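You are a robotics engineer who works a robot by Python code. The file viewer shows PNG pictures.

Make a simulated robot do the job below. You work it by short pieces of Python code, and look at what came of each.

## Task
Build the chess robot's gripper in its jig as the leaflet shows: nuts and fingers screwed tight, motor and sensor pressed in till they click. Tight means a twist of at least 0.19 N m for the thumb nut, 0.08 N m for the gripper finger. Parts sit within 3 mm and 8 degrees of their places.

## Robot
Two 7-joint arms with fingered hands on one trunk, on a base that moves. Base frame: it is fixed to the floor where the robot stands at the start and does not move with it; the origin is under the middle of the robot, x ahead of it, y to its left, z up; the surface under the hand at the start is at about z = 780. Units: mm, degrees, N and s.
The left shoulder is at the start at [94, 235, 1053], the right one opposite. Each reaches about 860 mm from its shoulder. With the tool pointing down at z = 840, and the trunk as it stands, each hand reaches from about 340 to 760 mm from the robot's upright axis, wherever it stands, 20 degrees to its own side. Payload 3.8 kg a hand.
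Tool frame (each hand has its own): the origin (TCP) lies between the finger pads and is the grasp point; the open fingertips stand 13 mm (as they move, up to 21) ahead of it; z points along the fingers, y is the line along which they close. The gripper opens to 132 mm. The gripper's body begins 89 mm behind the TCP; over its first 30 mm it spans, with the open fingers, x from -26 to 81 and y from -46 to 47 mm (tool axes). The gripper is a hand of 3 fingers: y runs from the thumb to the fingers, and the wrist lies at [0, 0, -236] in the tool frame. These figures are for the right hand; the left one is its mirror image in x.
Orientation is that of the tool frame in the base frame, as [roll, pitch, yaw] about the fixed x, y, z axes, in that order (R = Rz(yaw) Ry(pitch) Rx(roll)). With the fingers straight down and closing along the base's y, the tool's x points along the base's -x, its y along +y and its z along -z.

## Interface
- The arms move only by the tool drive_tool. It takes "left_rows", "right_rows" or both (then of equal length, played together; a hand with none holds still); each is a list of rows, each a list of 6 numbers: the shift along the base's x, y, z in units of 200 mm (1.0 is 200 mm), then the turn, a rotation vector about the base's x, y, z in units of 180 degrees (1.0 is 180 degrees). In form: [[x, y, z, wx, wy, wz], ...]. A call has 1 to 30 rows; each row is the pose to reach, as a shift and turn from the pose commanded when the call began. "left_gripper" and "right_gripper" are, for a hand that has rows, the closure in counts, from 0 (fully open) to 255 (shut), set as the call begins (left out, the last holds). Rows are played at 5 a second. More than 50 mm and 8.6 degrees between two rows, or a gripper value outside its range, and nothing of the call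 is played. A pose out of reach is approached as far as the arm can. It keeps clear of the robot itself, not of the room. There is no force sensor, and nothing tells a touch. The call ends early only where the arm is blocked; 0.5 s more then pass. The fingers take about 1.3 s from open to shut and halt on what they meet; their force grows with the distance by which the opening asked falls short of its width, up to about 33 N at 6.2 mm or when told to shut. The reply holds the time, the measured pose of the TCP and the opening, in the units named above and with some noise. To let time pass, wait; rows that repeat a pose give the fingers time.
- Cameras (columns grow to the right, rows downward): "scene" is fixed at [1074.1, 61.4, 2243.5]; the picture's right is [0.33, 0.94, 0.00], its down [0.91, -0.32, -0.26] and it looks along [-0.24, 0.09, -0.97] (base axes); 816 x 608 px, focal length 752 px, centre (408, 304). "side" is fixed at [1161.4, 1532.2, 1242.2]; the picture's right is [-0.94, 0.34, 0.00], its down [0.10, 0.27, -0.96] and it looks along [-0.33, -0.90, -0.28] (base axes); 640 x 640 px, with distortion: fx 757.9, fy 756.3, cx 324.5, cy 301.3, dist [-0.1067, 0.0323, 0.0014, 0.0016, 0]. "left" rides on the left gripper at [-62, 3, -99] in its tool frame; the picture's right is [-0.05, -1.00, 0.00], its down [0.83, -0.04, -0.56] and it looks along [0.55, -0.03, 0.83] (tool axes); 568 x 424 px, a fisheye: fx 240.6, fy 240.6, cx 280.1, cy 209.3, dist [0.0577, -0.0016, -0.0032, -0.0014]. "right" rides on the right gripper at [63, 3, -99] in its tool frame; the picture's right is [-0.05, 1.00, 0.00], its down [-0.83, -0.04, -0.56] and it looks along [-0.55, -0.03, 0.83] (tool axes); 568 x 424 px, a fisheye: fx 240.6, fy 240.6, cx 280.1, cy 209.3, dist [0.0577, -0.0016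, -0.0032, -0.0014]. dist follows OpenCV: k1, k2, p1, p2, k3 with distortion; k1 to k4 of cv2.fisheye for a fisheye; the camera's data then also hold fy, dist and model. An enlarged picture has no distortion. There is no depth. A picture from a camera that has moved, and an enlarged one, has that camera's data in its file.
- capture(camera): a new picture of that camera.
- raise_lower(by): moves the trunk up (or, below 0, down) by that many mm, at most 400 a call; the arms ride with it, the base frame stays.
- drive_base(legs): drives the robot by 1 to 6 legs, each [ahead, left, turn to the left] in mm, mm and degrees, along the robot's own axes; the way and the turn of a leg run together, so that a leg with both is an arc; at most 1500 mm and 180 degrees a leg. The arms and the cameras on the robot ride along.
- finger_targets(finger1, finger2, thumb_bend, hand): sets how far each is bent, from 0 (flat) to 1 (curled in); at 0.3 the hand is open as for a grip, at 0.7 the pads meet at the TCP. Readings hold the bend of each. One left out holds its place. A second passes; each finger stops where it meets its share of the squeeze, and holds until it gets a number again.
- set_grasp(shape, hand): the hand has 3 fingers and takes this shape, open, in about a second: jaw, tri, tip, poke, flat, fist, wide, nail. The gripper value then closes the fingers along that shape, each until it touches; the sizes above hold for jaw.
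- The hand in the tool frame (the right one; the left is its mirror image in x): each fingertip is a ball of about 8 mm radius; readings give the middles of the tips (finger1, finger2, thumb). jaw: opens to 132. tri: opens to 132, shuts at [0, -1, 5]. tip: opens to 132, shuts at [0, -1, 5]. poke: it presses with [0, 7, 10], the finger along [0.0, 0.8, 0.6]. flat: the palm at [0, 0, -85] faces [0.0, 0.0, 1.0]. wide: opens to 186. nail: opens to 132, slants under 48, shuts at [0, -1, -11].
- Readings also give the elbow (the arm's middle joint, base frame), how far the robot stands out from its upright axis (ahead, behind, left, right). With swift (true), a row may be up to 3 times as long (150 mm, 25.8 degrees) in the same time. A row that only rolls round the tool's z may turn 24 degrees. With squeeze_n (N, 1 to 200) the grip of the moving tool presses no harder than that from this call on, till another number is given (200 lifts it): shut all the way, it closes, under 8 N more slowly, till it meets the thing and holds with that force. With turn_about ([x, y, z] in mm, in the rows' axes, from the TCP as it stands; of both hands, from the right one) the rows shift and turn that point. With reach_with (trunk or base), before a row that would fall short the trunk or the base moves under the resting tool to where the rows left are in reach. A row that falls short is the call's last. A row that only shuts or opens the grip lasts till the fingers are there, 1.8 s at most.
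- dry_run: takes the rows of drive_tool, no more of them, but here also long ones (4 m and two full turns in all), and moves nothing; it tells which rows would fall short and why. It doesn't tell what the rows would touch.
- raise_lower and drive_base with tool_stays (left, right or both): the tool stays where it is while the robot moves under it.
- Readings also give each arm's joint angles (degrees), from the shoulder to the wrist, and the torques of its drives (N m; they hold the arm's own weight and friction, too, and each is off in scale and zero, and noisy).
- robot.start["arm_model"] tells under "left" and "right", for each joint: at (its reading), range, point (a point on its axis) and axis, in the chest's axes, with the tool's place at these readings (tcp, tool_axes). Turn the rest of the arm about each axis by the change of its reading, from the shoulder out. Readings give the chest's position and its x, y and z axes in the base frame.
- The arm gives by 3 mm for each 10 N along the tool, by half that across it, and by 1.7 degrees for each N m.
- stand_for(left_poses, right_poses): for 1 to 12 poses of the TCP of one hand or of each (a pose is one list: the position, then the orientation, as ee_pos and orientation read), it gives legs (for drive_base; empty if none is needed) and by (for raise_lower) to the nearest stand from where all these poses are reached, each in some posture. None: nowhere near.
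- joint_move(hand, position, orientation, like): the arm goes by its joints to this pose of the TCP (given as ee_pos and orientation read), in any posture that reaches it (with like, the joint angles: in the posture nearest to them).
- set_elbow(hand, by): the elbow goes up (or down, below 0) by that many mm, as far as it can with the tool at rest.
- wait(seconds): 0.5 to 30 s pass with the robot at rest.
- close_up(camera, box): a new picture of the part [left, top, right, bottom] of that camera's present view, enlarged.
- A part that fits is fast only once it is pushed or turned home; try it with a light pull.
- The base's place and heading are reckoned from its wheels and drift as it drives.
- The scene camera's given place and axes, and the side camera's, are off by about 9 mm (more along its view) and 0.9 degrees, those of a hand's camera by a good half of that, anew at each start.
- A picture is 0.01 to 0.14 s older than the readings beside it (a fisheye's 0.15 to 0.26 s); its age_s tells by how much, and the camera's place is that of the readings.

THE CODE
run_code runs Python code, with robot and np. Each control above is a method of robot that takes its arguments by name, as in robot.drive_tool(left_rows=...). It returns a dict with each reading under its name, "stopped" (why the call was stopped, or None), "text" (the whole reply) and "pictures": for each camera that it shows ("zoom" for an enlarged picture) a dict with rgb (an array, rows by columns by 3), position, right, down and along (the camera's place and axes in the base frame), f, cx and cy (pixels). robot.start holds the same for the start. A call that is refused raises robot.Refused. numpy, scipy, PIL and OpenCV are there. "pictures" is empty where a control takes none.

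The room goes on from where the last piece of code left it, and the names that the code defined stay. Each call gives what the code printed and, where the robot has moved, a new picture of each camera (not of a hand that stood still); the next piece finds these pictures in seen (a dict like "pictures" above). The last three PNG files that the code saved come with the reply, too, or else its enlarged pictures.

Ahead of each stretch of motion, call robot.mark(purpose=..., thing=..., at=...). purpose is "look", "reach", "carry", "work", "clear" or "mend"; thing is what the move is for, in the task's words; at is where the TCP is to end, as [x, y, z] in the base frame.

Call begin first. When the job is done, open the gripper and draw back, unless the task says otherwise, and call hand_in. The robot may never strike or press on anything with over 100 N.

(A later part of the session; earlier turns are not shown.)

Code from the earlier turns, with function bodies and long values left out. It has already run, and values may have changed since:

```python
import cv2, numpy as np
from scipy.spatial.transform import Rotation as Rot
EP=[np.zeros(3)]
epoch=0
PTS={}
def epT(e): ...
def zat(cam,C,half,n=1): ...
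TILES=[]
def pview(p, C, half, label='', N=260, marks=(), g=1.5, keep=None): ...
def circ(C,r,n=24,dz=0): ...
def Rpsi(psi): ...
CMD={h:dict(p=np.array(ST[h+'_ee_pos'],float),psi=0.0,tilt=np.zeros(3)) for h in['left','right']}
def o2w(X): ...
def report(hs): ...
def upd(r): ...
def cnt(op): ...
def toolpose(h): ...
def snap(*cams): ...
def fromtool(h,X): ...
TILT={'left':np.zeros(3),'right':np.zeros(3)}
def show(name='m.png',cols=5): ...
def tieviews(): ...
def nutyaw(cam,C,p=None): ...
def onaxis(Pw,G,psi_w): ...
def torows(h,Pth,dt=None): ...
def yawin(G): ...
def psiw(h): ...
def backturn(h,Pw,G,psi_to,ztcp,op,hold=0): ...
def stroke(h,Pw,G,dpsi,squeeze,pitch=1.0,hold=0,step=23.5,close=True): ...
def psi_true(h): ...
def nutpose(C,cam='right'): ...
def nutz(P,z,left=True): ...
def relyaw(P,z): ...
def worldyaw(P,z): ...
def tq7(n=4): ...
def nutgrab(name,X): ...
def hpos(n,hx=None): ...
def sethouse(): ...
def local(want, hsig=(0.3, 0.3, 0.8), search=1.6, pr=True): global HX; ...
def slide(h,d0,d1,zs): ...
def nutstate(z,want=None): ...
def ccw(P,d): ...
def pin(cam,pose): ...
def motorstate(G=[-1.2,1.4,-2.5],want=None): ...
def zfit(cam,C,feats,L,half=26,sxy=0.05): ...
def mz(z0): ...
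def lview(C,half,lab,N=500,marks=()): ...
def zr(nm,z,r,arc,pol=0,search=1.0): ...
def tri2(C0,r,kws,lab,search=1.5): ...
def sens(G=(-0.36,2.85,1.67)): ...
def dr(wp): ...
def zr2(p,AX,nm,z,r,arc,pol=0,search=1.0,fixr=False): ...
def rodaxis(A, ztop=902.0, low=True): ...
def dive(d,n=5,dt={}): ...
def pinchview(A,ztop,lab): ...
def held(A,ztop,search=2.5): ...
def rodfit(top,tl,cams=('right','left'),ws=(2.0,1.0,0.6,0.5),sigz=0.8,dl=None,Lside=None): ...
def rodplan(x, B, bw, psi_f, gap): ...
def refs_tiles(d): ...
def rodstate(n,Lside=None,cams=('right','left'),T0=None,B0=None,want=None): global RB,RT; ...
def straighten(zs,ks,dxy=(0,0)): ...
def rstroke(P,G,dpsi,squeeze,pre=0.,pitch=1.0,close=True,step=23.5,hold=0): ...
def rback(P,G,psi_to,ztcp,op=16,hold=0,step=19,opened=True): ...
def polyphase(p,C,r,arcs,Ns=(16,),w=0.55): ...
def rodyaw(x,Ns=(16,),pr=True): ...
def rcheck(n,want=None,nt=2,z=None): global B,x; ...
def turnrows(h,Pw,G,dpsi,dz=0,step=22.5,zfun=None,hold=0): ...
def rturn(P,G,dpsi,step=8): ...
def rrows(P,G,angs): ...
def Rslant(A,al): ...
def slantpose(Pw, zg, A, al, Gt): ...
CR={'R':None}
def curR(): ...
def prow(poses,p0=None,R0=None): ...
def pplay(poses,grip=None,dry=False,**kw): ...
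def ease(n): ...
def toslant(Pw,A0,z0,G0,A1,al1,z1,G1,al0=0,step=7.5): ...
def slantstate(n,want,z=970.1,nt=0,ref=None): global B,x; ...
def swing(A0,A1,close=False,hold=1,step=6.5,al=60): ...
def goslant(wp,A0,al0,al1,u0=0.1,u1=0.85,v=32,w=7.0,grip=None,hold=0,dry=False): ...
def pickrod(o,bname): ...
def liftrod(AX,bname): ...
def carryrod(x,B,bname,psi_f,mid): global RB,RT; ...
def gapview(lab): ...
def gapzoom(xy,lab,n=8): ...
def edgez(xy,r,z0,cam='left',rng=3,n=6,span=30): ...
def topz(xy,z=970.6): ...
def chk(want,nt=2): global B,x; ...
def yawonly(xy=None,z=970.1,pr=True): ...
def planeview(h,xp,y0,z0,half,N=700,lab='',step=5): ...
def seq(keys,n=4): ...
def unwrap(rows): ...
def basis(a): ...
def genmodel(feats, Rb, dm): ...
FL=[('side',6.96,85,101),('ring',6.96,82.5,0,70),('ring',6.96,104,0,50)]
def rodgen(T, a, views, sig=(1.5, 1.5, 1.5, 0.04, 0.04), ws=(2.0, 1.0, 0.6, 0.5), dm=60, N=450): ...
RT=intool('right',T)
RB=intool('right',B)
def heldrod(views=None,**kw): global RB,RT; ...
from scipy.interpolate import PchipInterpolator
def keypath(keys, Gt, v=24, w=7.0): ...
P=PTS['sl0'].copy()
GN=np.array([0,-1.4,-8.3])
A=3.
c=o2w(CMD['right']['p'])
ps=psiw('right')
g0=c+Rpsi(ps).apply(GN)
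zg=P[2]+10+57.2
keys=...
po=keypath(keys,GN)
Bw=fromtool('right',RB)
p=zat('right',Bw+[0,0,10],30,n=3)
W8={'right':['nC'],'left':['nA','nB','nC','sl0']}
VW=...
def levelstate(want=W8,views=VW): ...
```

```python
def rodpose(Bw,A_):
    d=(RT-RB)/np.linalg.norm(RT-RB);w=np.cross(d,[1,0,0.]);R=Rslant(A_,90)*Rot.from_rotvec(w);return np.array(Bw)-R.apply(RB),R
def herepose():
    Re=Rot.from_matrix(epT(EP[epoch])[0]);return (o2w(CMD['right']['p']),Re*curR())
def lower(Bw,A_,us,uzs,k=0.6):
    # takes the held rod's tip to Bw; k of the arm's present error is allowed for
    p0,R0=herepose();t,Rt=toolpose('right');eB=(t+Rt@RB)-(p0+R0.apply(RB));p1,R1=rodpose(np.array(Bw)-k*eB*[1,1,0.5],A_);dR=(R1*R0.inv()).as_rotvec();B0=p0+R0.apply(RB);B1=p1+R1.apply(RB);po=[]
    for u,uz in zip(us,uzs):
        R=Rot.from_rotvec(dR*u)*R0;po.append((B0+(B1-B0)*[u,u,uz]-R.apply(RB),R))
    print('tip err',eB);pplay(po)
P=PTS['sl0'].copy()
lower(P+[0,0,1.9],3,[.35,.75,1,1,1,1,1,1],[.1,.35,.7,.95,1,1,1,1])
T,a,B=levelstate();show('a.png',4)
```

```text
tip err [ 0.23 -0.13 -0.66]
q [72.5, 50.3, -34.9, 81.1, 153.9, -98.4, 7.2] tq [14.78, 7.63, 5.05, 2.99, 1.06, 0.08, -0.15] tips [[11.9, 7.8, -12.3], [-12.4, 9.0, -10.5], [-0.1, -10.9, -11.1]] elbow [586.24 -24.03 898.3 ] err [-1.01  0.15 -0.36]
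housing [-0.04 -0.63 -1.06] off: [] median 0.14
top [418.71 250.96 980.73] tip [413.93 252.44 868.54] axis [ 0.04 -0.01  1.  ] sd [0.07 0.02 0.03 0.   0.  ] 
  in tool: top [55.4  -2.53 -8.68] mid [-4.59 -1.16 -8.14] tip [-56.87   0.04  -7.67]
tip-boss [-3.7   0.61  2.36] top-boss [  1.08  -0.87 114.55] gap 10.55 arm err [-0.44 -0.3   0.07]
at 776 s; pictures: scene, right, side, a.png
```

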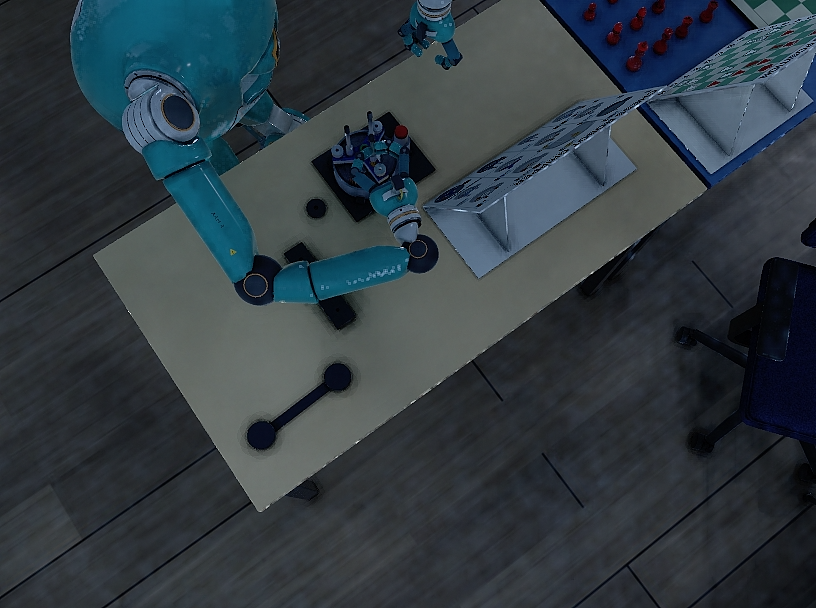

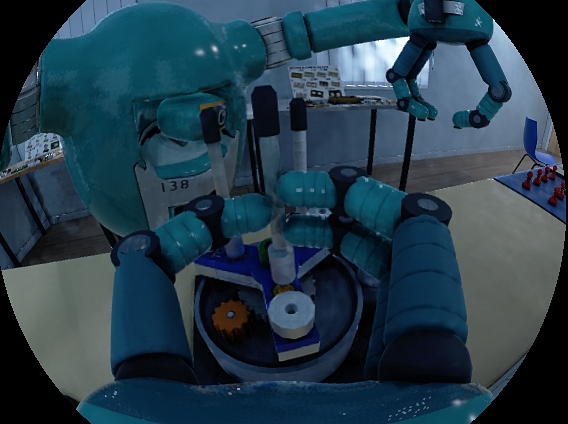

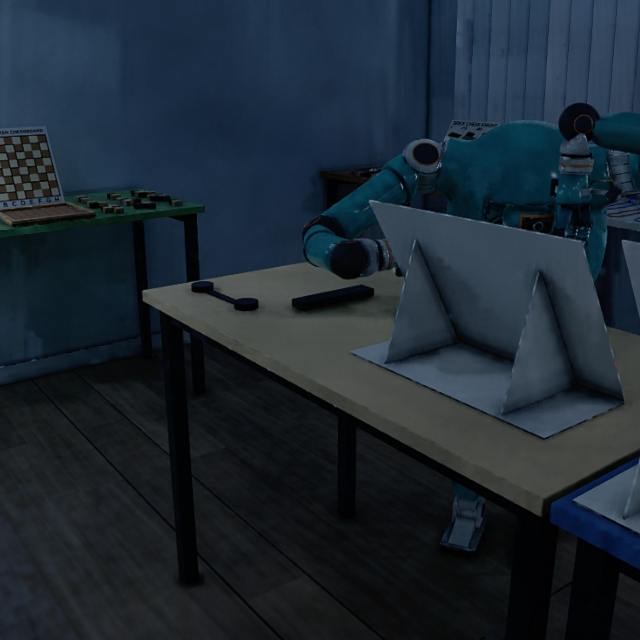

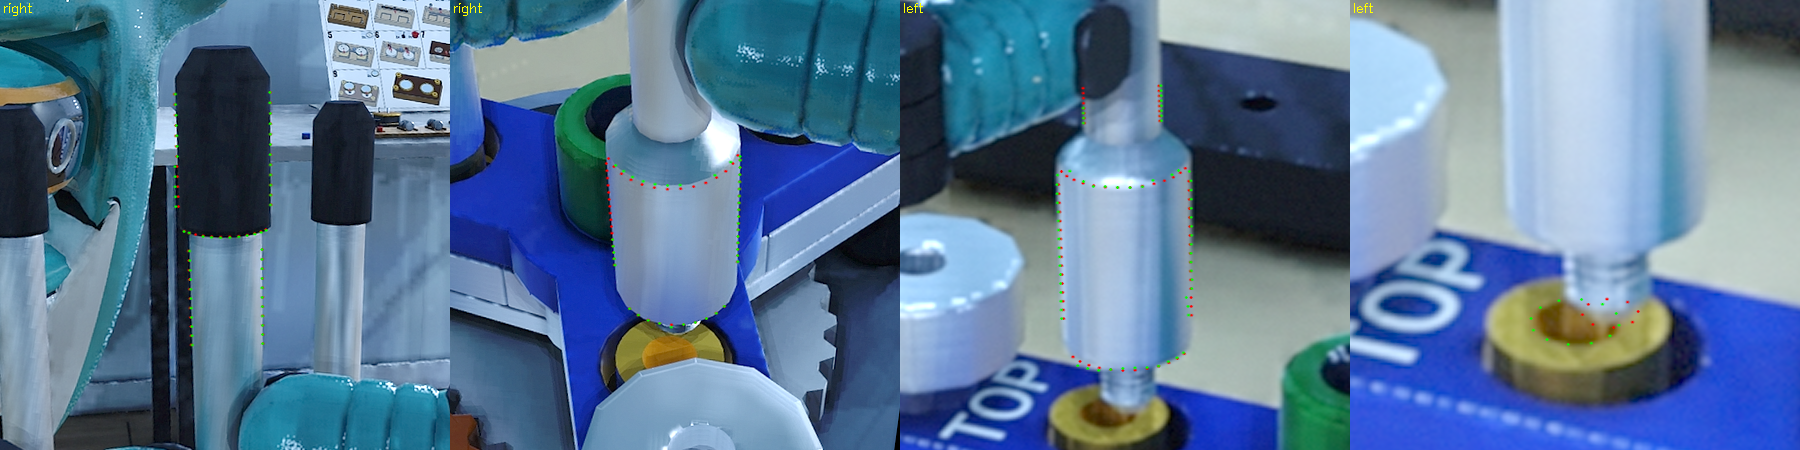

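```python
T,a,B=levelstate();T,a,B=levelstate();show('a.png',4)
```

```text
housing [-0.05 -0.62 -1.02] off: [] median 0.17
top [418.48 250.97 980.75] tip [413.93 252.56 868.55] axis [ 0.04 -0.01  1.  ] sd [0.07 0.02 0.03 0.   0.  ] 
  in tool: top [55.38 -2.59 -8.49] mid [-4.6  -1.16 -8.08] tip [-56.89   0.08  -7.73]
tip-boss [-3.68  0.7   2.37] top-boss [  0.86  -0.88 114.57] gap 10.57 arm err [-0.49 -0.23  0.1 ]
housing [-0.06 -0.61 -1.01] off: [] median 0.18
top [418.55 250.92 980.7 ] tip [413.97 252.5  868.5 ] axis [ 0.04 -0.01  1.  ] sd [0.07 0.02 0.03 0.   0.  ] 
  in tool: top [55.37 -2.59 -8.52] mid [-4.61 -1.16 -8.09] tip [-56.9    0.08  -7.71]
tip-boss [-3.63  0.63  2.33] top-boss [  0.94  -0.95 114.52] gap 10.52 arm err [-0.44 -0.28  0.07]
at 776 s; pictures: a.png
```

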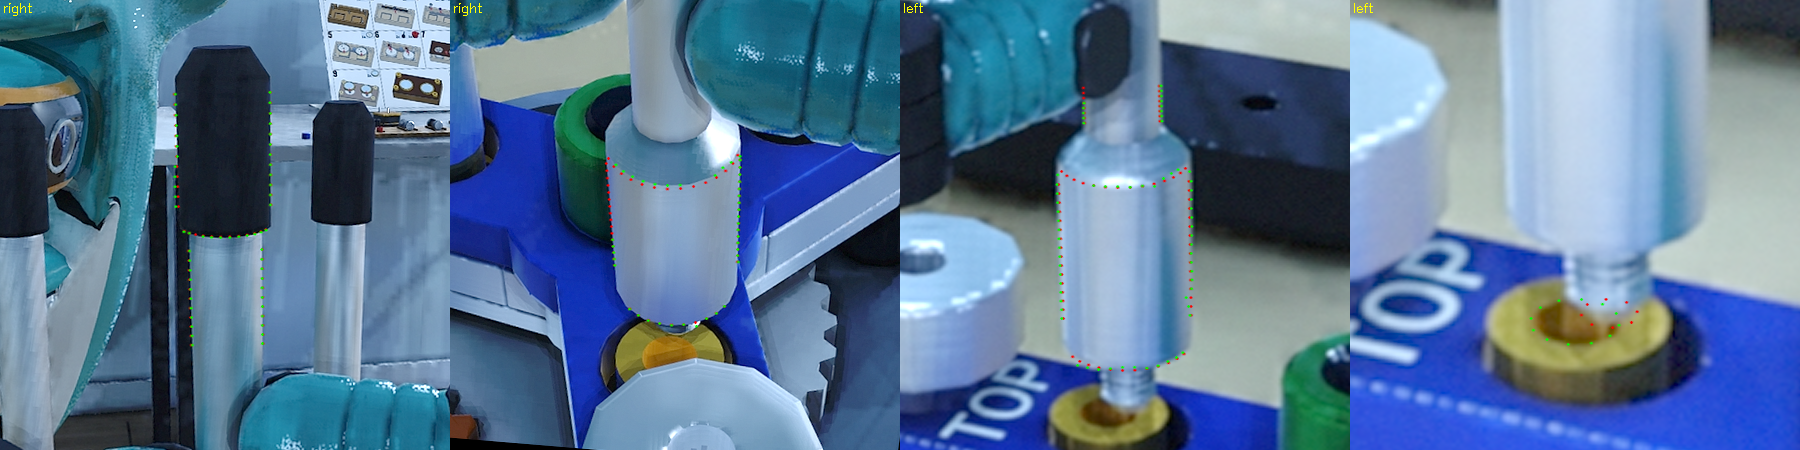

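```python
P=PTS['sl0'].copy()
lower(P+[-0.2,0,1.1],3,[.4,.8,1,1,1,1],[0,.3,.8,1,1,1])
T,a,B=levelstate();show('a.png',4)
```

```text
tip err [-0.63 -0.56  0.05]
q [73.3, 50.9, -35.3, 81.2, 152.7, -98.4, 8.1] tq [13.59, 7.72, 5.48, 2.63, 1.02, 0.05, -0.14] tips [[11.7, 8.1, -10.3], [-11.3, 8.0, -10.1], [-0.1, -10.9, -11.1]] elbow [590.63 -27.48 904.3 ] err [ 0.45  1.19 -0.19]
housing [-0.07 -0.61 -1.02] off: [] median 0.18
top [413.91 253.63 978.83] tip [419.43 251.4  866.69] axis [-0.05  0.02  1.  ] sd [0.06 0.01 0.04 0.   0.  ] 
  in tool: top [54.87 -1.09 -4.64] mid [-5.07 -1.09 -7.32] tip [-57.31  -1.09  -9.66]
tip-boss [ 1.84 -0.47  0.52] top-boss [ -3.69   1.76 112.66] gap 8.66 arm err [-0.14  0.21 -0.15]
at 778 s; pictures: scene, right, side, a.png
```

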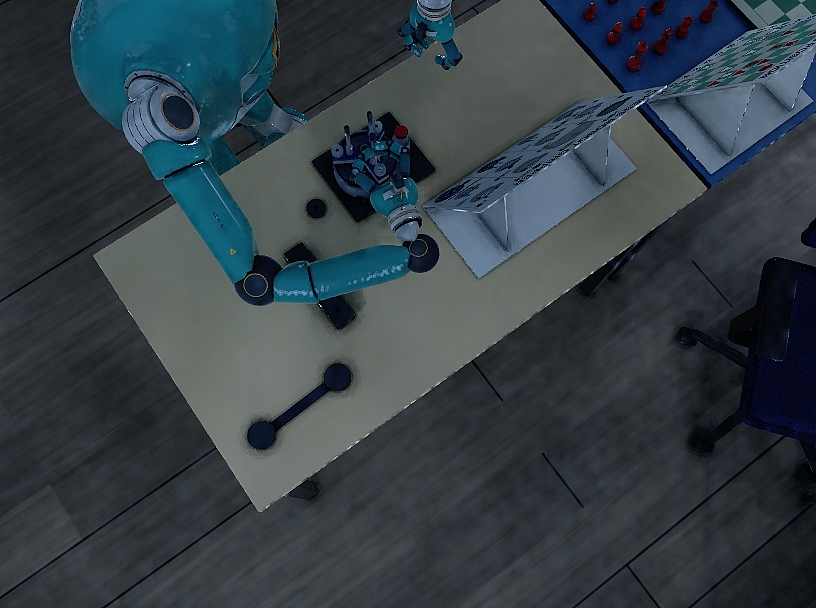

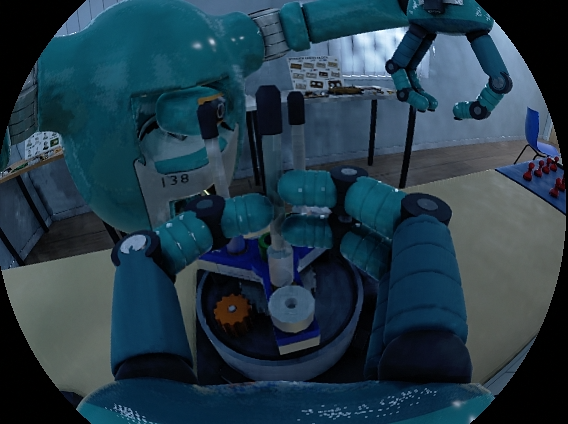

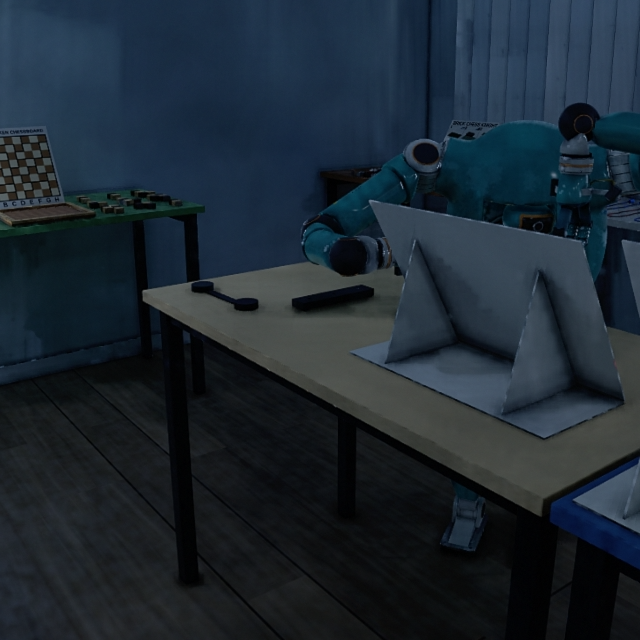

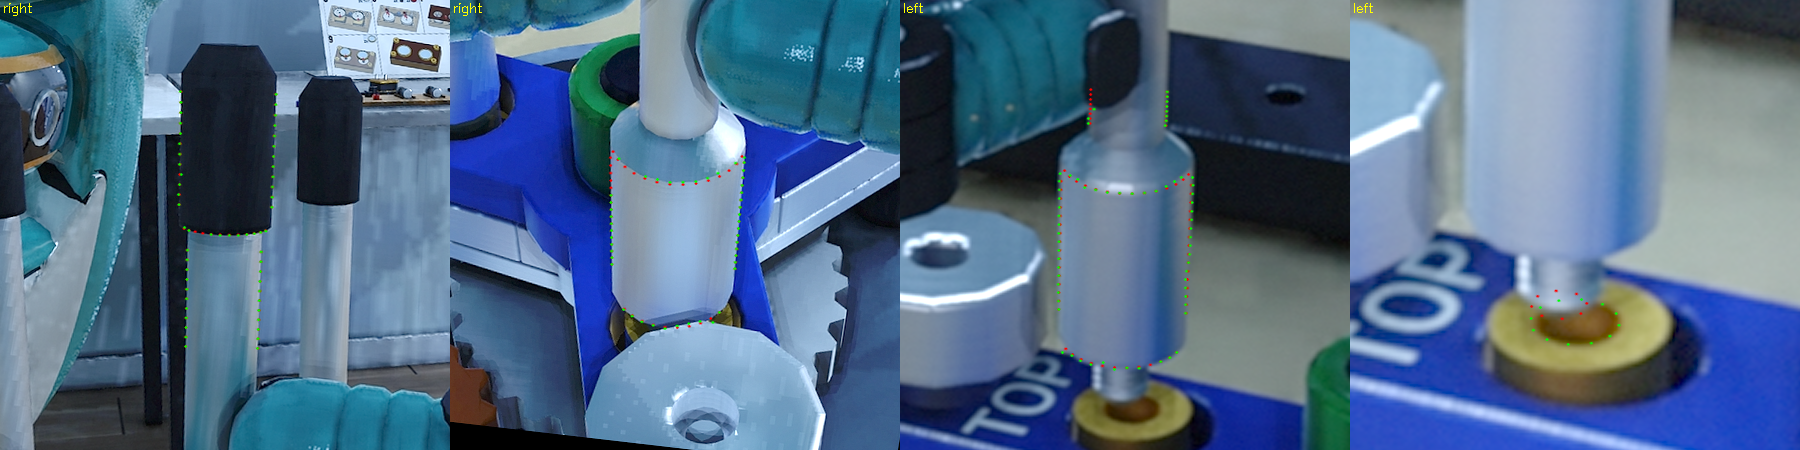

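```python
p0,R0=herepose();d=np.array([-1.6,0.4,0])
pplay([(p0+d+[0,0,-z],R0) for z in [0.2,1.8,3.3,3.6]])
T,a,B=levelstate();show('a.png',4)
```

```text
q [72.9, 50.8, -35.3, 81.4, 152.4, -98.2, 7.9] tq [13.58, 7.44, 5.31, 2.86, 0.97, 0.18, -0.19] tips [[11.7, 8.1, -10.3], [-11.3, 8.0, -10.1], [-0.1, -10.9, -11.1]] elbow [591.21 -30.81 902.4 ] err [-0.34 -0.05 -1.19]
housing [-0.06 -0.6  -1.02] off: [('le', 'sl0', 0.35)] median 0.18
top [412.68 253.15 976.16] tip [417.48 251.13 863.98] axis [-0.04  0.02  1.  ] sd [0.07 0.02 0.04 0.   0.  ] 
  in tool: top [55.67 -1.25 -5.55] mid [-4.29 -1.06 -7.86] tip [-56.55  -0.9   -9.87]
tip-boss [-0.13 -0.75 -2.19] top-boss [ -4.93   1.27 109.99] gap 5.99 arm err [-0.69 -0.62 -0.02]
at 779 s; pictures: scene, side, a.png
```

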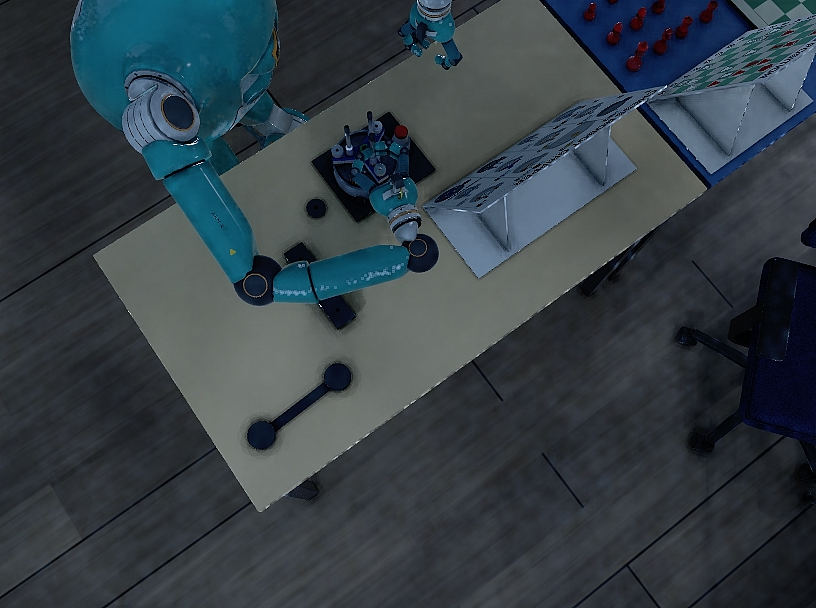

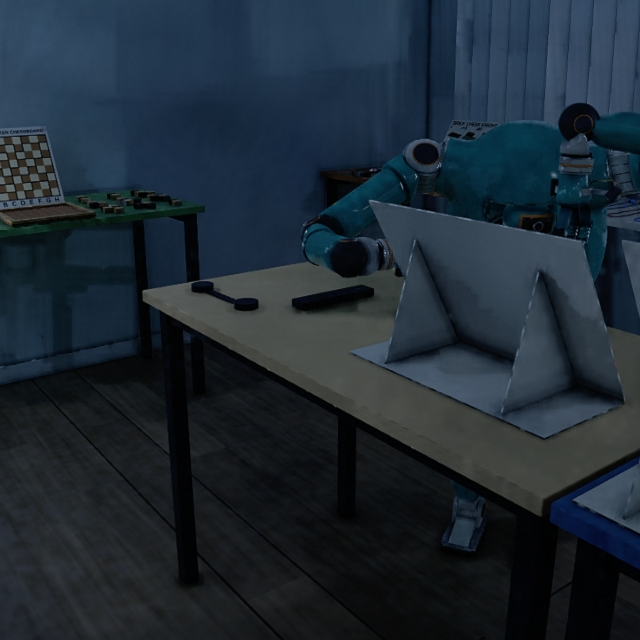

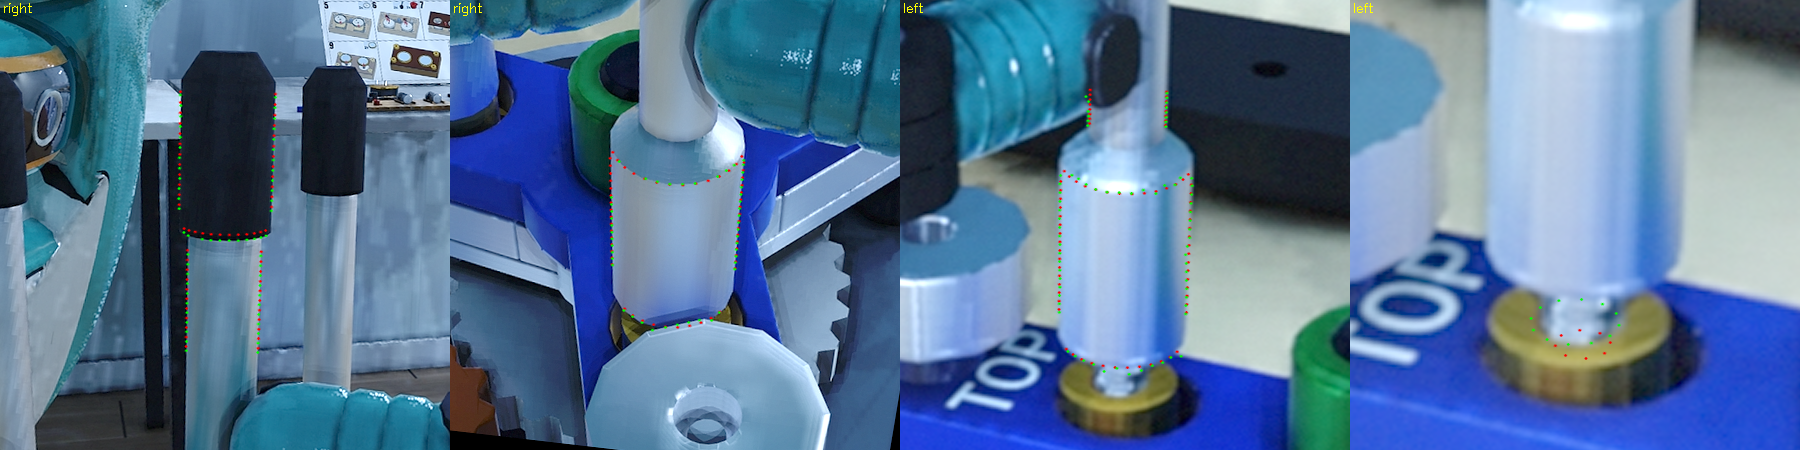

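```python
RT=np.array([55.0,-1.15,-5.2]);RB=np.array([-57.2,-1.0,-9.6]);P=PTS['sl0'].copy()
robot.mark(purpose='work',thing='gripper finger',at=[float(P[0]-8),float(P[1]),917.])
lower(P+[0,-0.1,2.1-8.3],3,[.3,.7,1,1,1,1,1],[.1,.35,.7,1,1,1,1],k=0.3)
W9={'right':['nC'],'left':['nA','nB','nC']}
T,a,B=levelstate(W9);show('a.png',4)
```

```text
tip err [-0.91 -0.62 -0.06]
q [71.9, 49.7, -34.8, 80.0, 153.3, -99.2, 6.2] tq [13.32, 8.14, 3.82, 2.84, 0.34, -0.06, -0.08] tips [[11.7, 8.1, -10.3], [-11.3, 8.0, -10.1], [-0.1, -10.9, -11.1]] elbow [585.41 -27.7  895.8 ] err [-1.54 -0.45  0.68]
housing [-0.07 -0.58 -1.01] off: [] median 0.11
top [418.16 251.17 973.23] tip [417.21 251.4  860.94] axis [ 0.01 -0.    1.  ] sd [0.08 0.02 0.05 0.   0.  ] 
  in tool: top [55.8  -1.36 -6.17] mid [-4.18 -1.01 -7.94] tip [-56.45  -0.7   -9.48]
tip-boss [-0.39 -0.5  -5.24] top-boss [  0.55  -0.73 107.06] gap 3.06 arm err [-0.65 -0.75  0.19]
at 780 s; pictures: scene, right, side, a.png
```

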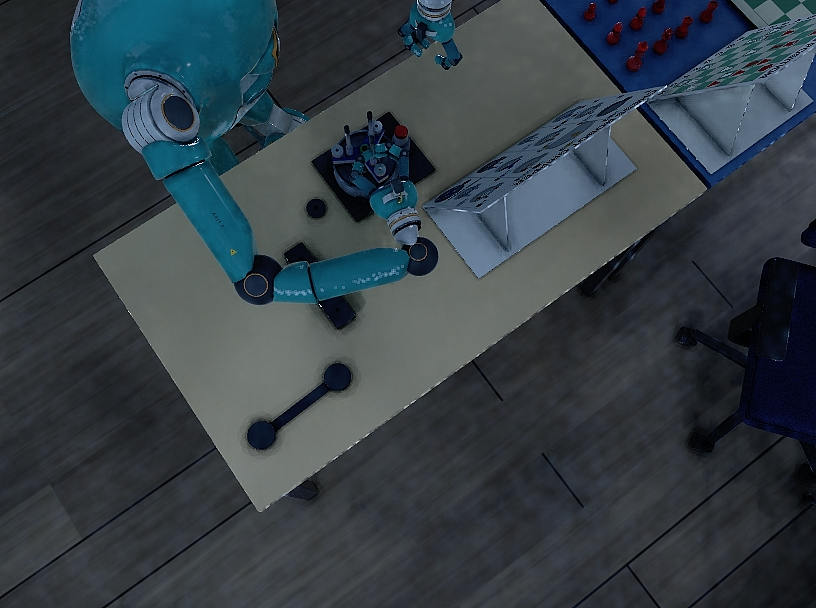

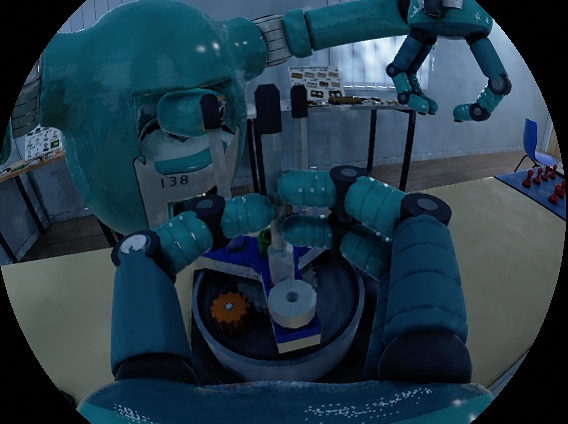

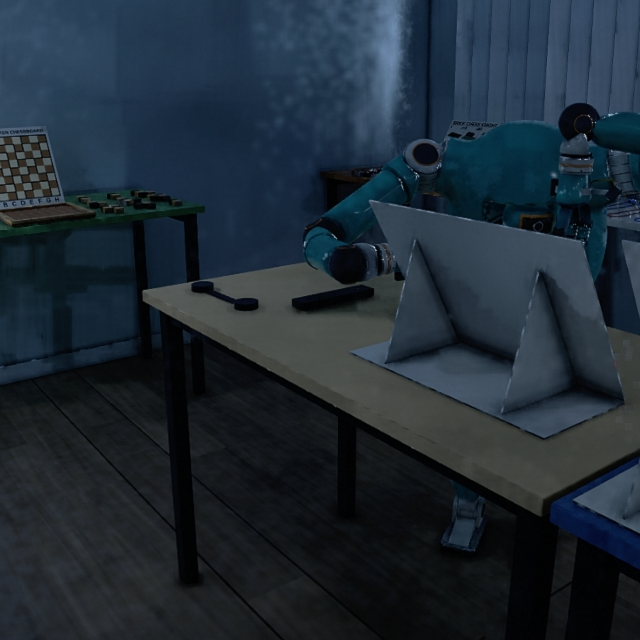

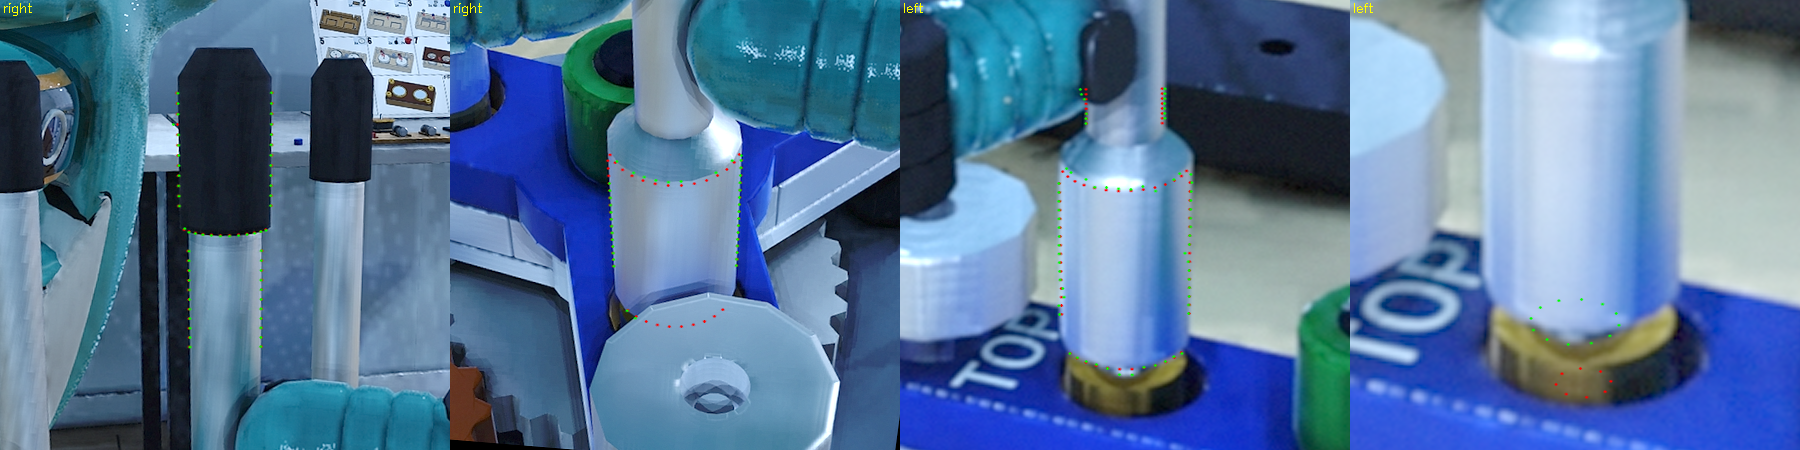

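```python
RT=np.array([55.8,-1.2,-5.9]);RB=np.array([-56.45,-0.85,-9.6]);p0,R0=herepose();B0=p0+R0.apply(RB);print(B0-P)
Bt=np.array([P[0]+0.3,P[1]+0.15,B0[2]-0.2]);po=[]
for u in ease(8):
    p1,R1=rodpose(B0+(Bt-B0)*min(1,2*u),3-35*u);po.append((p1,R1))
print(np.degrees((po[0][1]*R0.inv()).magnitude()),pplay(po,dry=True)[:60])
pplay(po+po[-1:]*2);A=-32;CMD['right']['psi']=A-EP[epoch][2]
TILES.clear();snap('right','left');refs_tiles({'right':['nA','nB','nC','sensor'],'left':['nA','nB','nC']});show('b.png',7)
T,a,B=levelstate(W9);show('a.png',4)
```

```text
[ 0.3   0.24 -5.44]
2.525288143018173 every row is in reach
right fingertips at the last pose, as 
q [44.9, 57.0, -14.1, 108.6, 143.9, -62.3, 13.7] tq [8.63, 8.59, 4.69, 3.61, 0.68, 0.2, -0.16] tips [[12.0, 8.0, -9.5], [-11.3, 8.0, -10.1], [0.0, -9.5, -12.6]] elbow [ 567.84 -157.66  857.8 ] err [-0.09 -0.14 -0.17]
housing [-0.07 -0.59 -1.  ] off: [] median 0.10
top [416.81 253.65 973.23] tip [416.89 251.72 860.95] axis [-0.    0.02  1.  ] sd [0.08 0.05 0.04 0.   0.  ] 
  in tool: top [56.26 -0.48 -4.22] mid [-3.68 -0.96 -6.72] tip [-55.94  -1.38  -8.9 ]
tip-boss [-0.7  -0.18 -5.23] top-boss [ -0.78   1.75 107.06] gap 3.06 arm err [-0.13 -0.07 -0.13]
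at 783 s; pictures: scene, right, side, b.png, a.png
```

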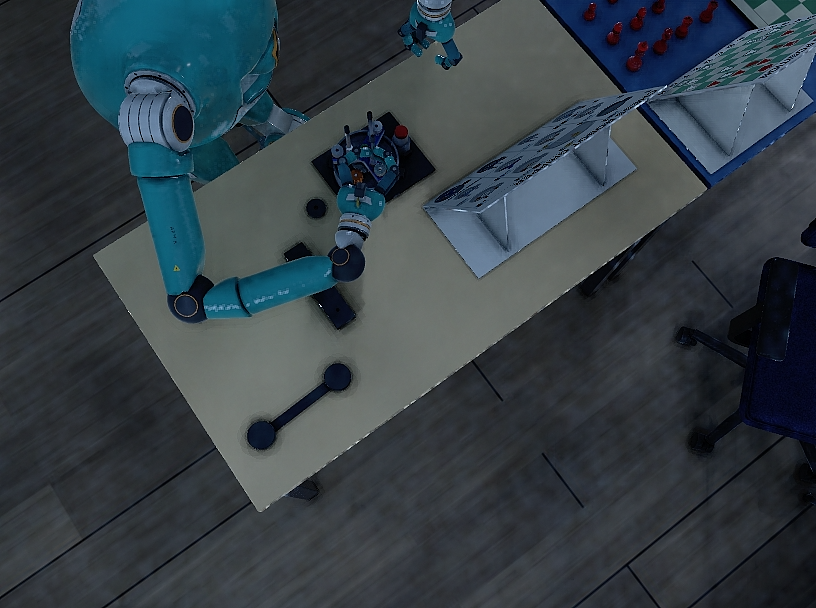

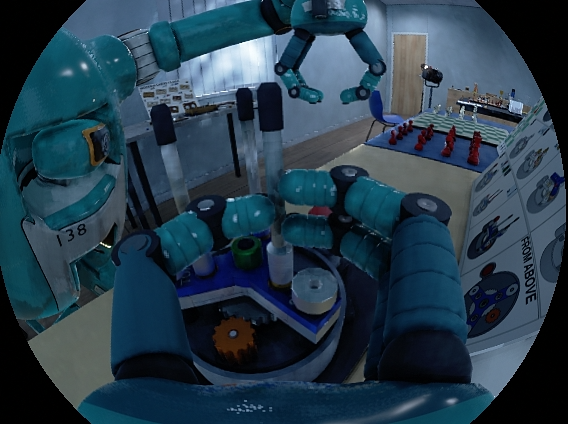

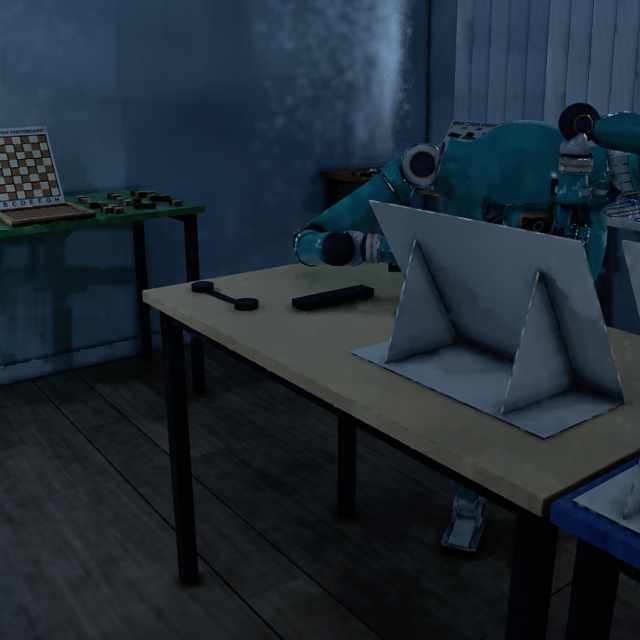

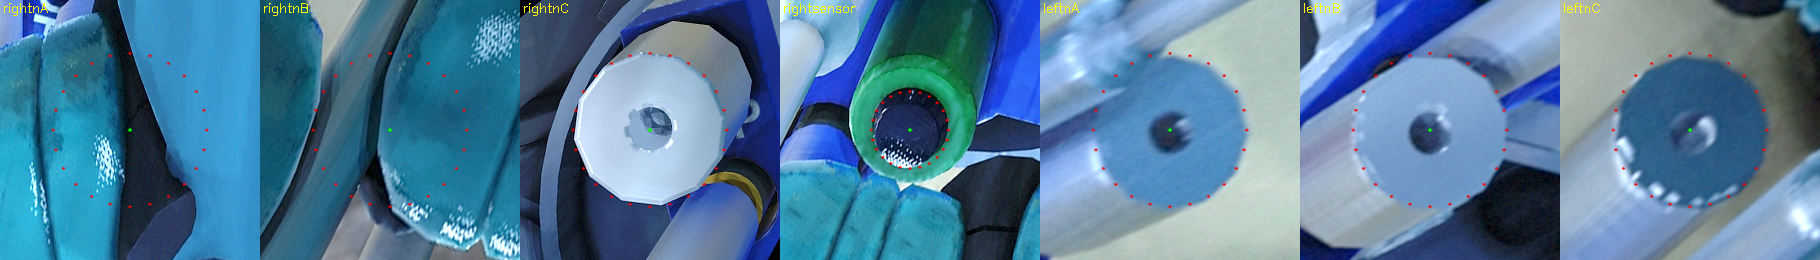

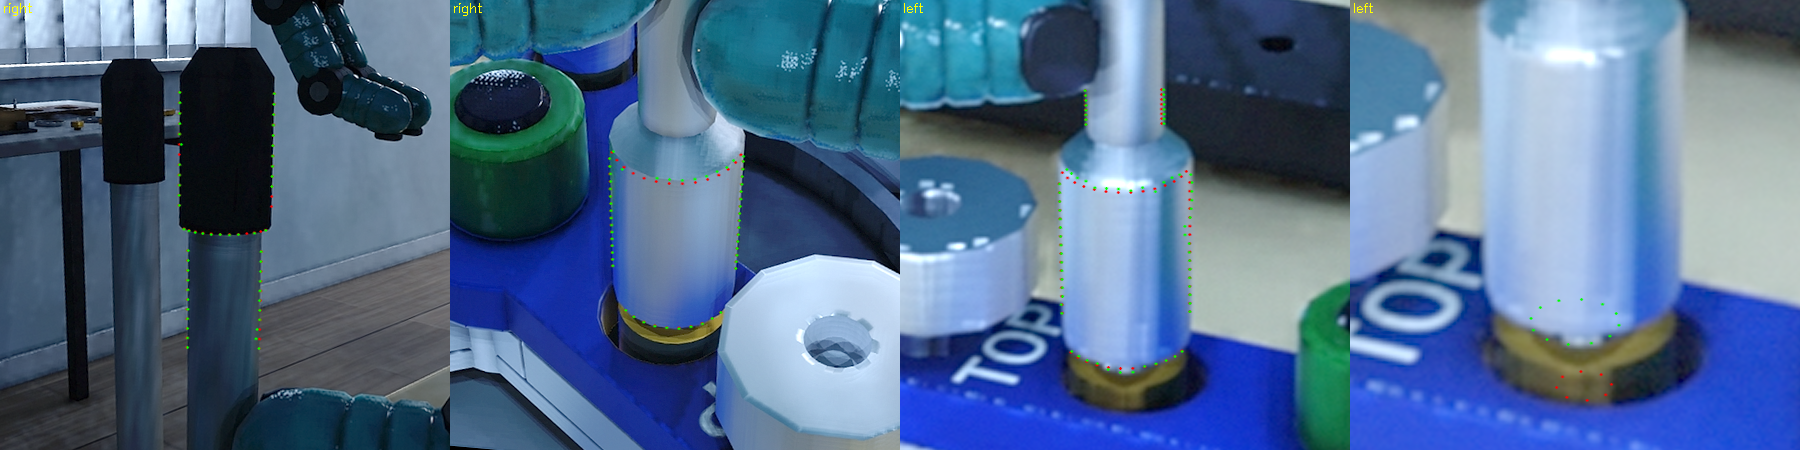

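```python
robot.mark(purpose='clear',thing='gripper finger',at=[450.,232.,1005.])
here=herepose();pplay([here,here,here],grip=cnt(18))
T,a,B=levelstate({'right':['nC','sensor'],'left':['nA','nB','nC']});T,a,B=levelstate({'right':['nC','sensor'],'left':['nA','nB','nC']});show('a.png',4)
```

```text
q [45.0, 56.9, -14.1, 108.6, 143.9, -62.3, 13.7] tq [8.81, 8.93, 5.27, 3.1, 0.78, 0.13, -0.11] tips [[11.8, 17.3, -11.4], [-11.5, 17.1, -10.5], [0.8, -19.1, -12.5]] elbow [ 570.21 -158.55  857.8 ] err [-0.39  0.06 -0.17]
housing [-0.12 -0.61 -0.98] off: [] median 0.11
top [417.01 251.27 973.39] tip [417.04 251.38 861.09] axis [-0. -0.  1.] sd [0.06 0.04 0.03 0.   0.  ] 
  in tool: top [56.02 -2.38 -5.65] mid [-3.94 -1.93 -7.64] tip [-56.21  -1.54  -9.38]
tip-boss [-0.5  -0.51 -5.09] top-boss [ -0.53  -0.62 107.21] gap 3.21 arm err [-0.21 -0.05  0.3 ]
housing [-0.17 -0.61 -1.02] off: [] median 0.10
top [416.93 251.24 973.39] tip [417.11 251.38 861.09] axis [-0. -0.  1.] sd [0.06 0.03 0.03 0.   0.  ] 
  in tool: top [56.02 -2.43 -5.61] mid [-3.95 -1.92 -7.66] tip [-56.21  -1.47  -9.45]
tip-boss [-0.38 -0.49 -5.09] top-boss [ -0.56  -0.63 107.21] gap 3.21 arm err [-0.23 -0.06  0.31]
at 784 s; pictures: scene, right, side, a.png
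```

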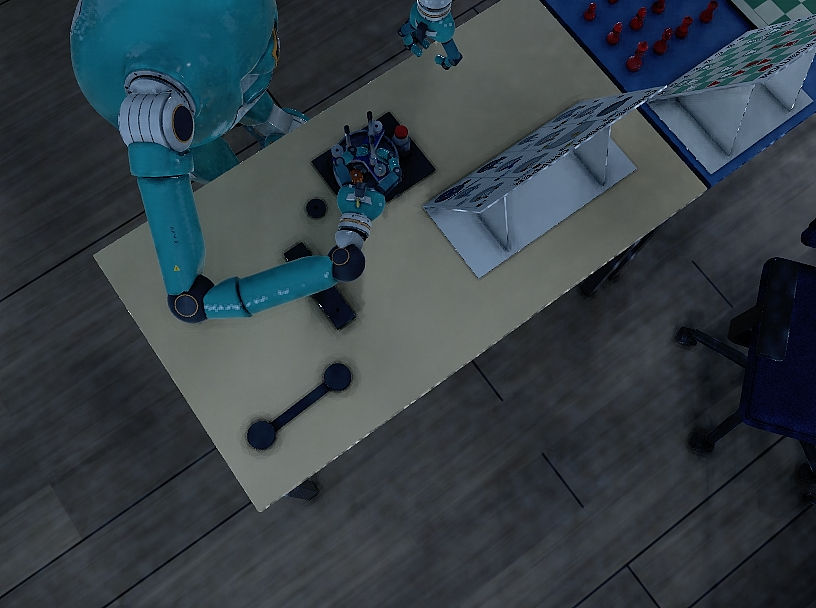

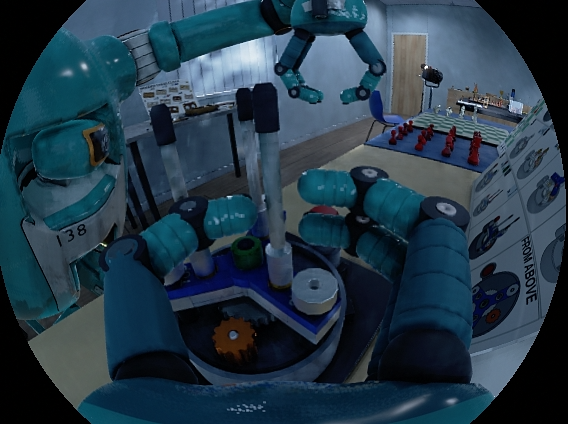

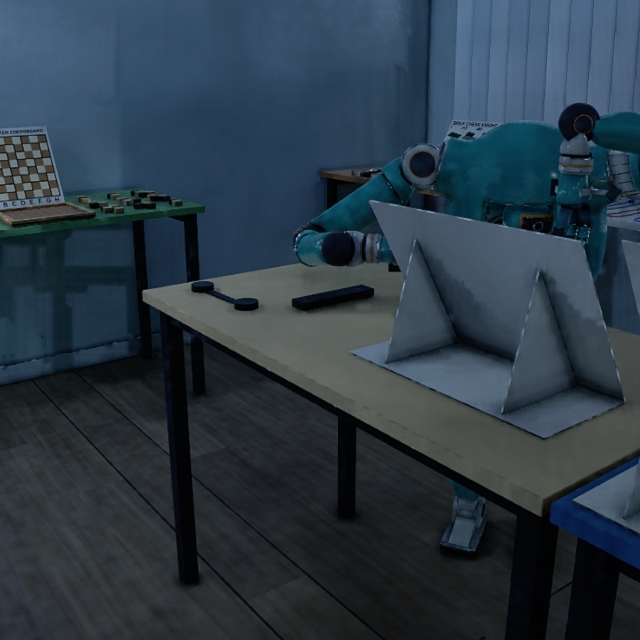

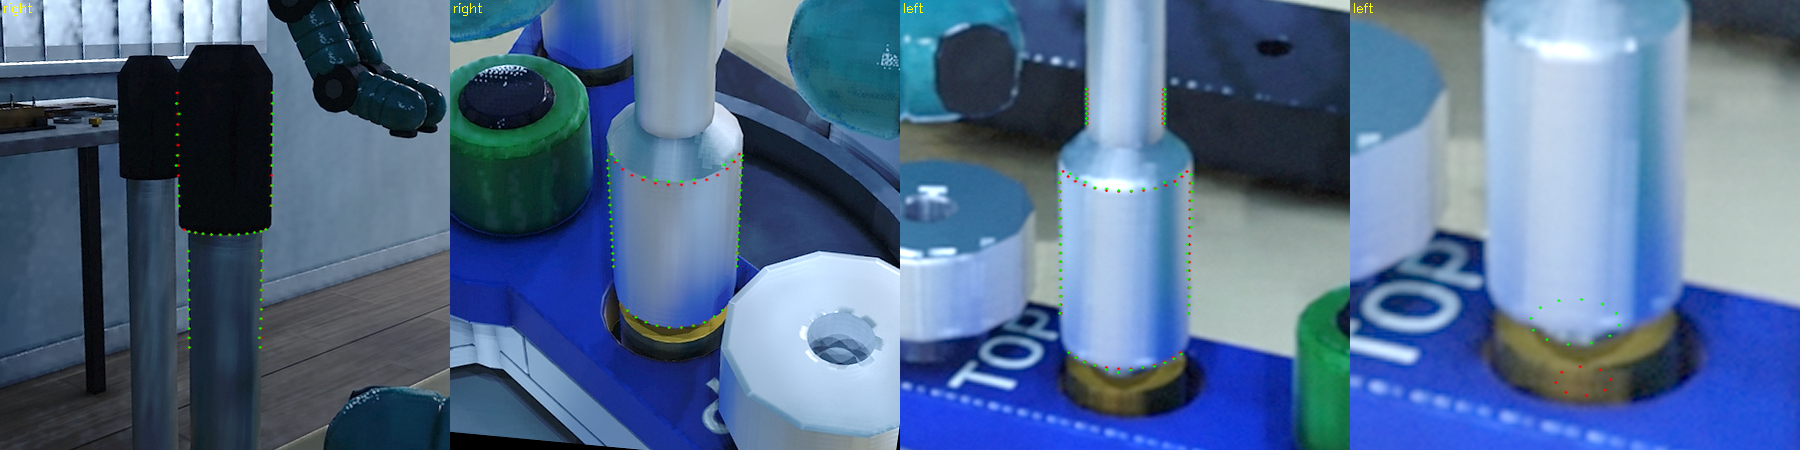

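```python
p0,R0=herepose();bk=p0-R0.apply([0,0,32.]);al0=np.degrees(np.arccos(-R0.apply([0,0,1.])[2]));print(p0,bk,al0,np.degrees((R0*Rslant(-32,al0).inv()).magnitude()))
keys=[[*p0,-32,al0],[bk[0],bk[1],921,-32,87],[453,230,968,-16,60],[444,239,1002,30,22],[426,247,1007,72,0]]
po=keypath(keys,np.zeros(3),v=22,w=7.2);print(len(po),np.degrees((po[0][1]*R0.inv()).magnitude()),pplay(po,dry=True)[:200])
for q,R in po[:9]: print(np.round(q),np.round(R.apply([12,17,-11])+q),np.round(R.apply([0,-19,-12])+q))
```

```text
[411.89 257.   917.27] [439.01 240.05 916.21] 91.88755402948553 0.17854462308675959
24 0.5445046408473403 every row is in reach
right fingertips at the last pose, as now bent (base frame): [[389.0, 235.0, 1018.0], [395.0, 259.0, 1018.0], [427.0, 237.0, 1019.0]]
[416. 254. 917.] [435. 263. 929.] [416. 232. 917.]
[429. 246. 919.] [447. 255. 931.] [429. 224. 919.]
[441. 239. 922.] [458. 248. 935.] [441. 217. 923.]
[446. 235. 931.] [462. 246. 944.] [446. 213. 933.]
[449. 233. 943.] [463. 245. 957.] [451. 211. 946.]
[452. 231. 956.] [463. 245. 971.] [455. 209. 960.]
[453. 230. 966.] [462. 245. 982.] [457. 209. 972.]
[453. 230. 972.] [459. 246. 988.] [458. 209. 979.]
[452. 231. 978.] [456. 247. 994.] [459. 210. 985.]
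at 784 s; pictures: scene, side
```

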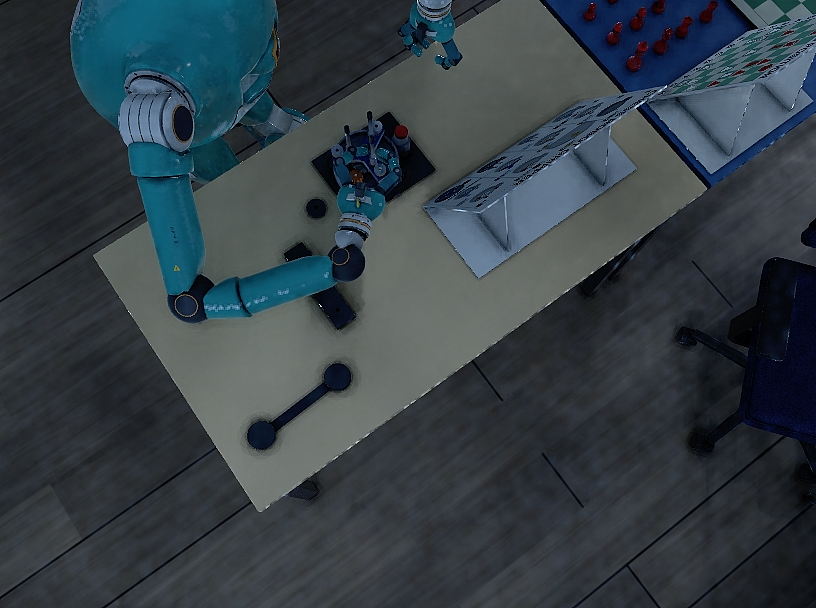

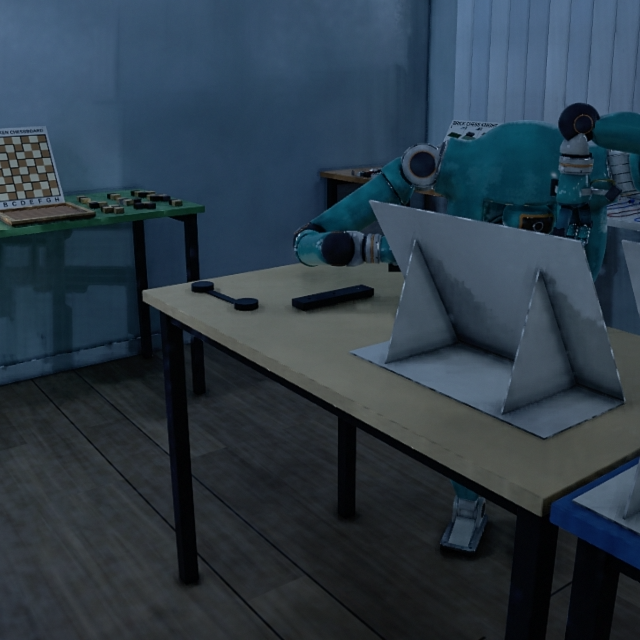

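```python
keys[1]=[bk[0],bk[1],923,-32,84]
po=keypath(keys,np.zeros(3),v=22,w=7.2);t=pplay(po,dry=True);print(len(po),t[:60]);assert 'every' in t
pplay(po);CR['R']=None;TILT['right']=np.zeros(3);CMD['right']['psi']=72-EP[epoch][2]
robot.mark(purpose='reach',thing='gripper finger',at=[414.,256.,967.])
upd(robot.set_grasp(shape='jaw',hand='right'));report(['right'])
TILES.clear();snap('right','left');refs_tiles({'right':['nA','nB','nC','sensor'],'left':['nA','nB','nC']});show('b.png',7)
```

```text
23 every row is in reach
right fingertips at the last pose, as 
q [130.1, 63.5, -65.5, 110.7, 114.6, -102.4, -31.4] tq [12.77, 3.25, 5.41, -1.17, 0.16, -0.05, -0.16] tips [[11.8, 17.3, -11.4], [-11.5, 17.1, -10.5], [0.8, -19.1, -12.5]] elbow [ 593.37   10.74 1165.6 ] err [-1.34  0.16  0.1 ]
right tcp [ 424.86  247.1  1007.  ] psi 74.10 err [-1.14  0.06 -0.  ] tilt [-0.08 -0.29] open 123.4
   q [130.1, 63.5, -65.5, 110.7, 114.6, -102.5, -31.3] tq [13.37, 2.72, 5.29, -1.73, 0.11, -0.04, -0.1] tips [[11.4, 69.3, 6.9], [-11.2, 70.1, 5.7], [-0.1, -73.4, 5.0]] elbow [584.2, 12.0, 1165.6]
at 790 s; pictures: scene, right, side, b.png
```

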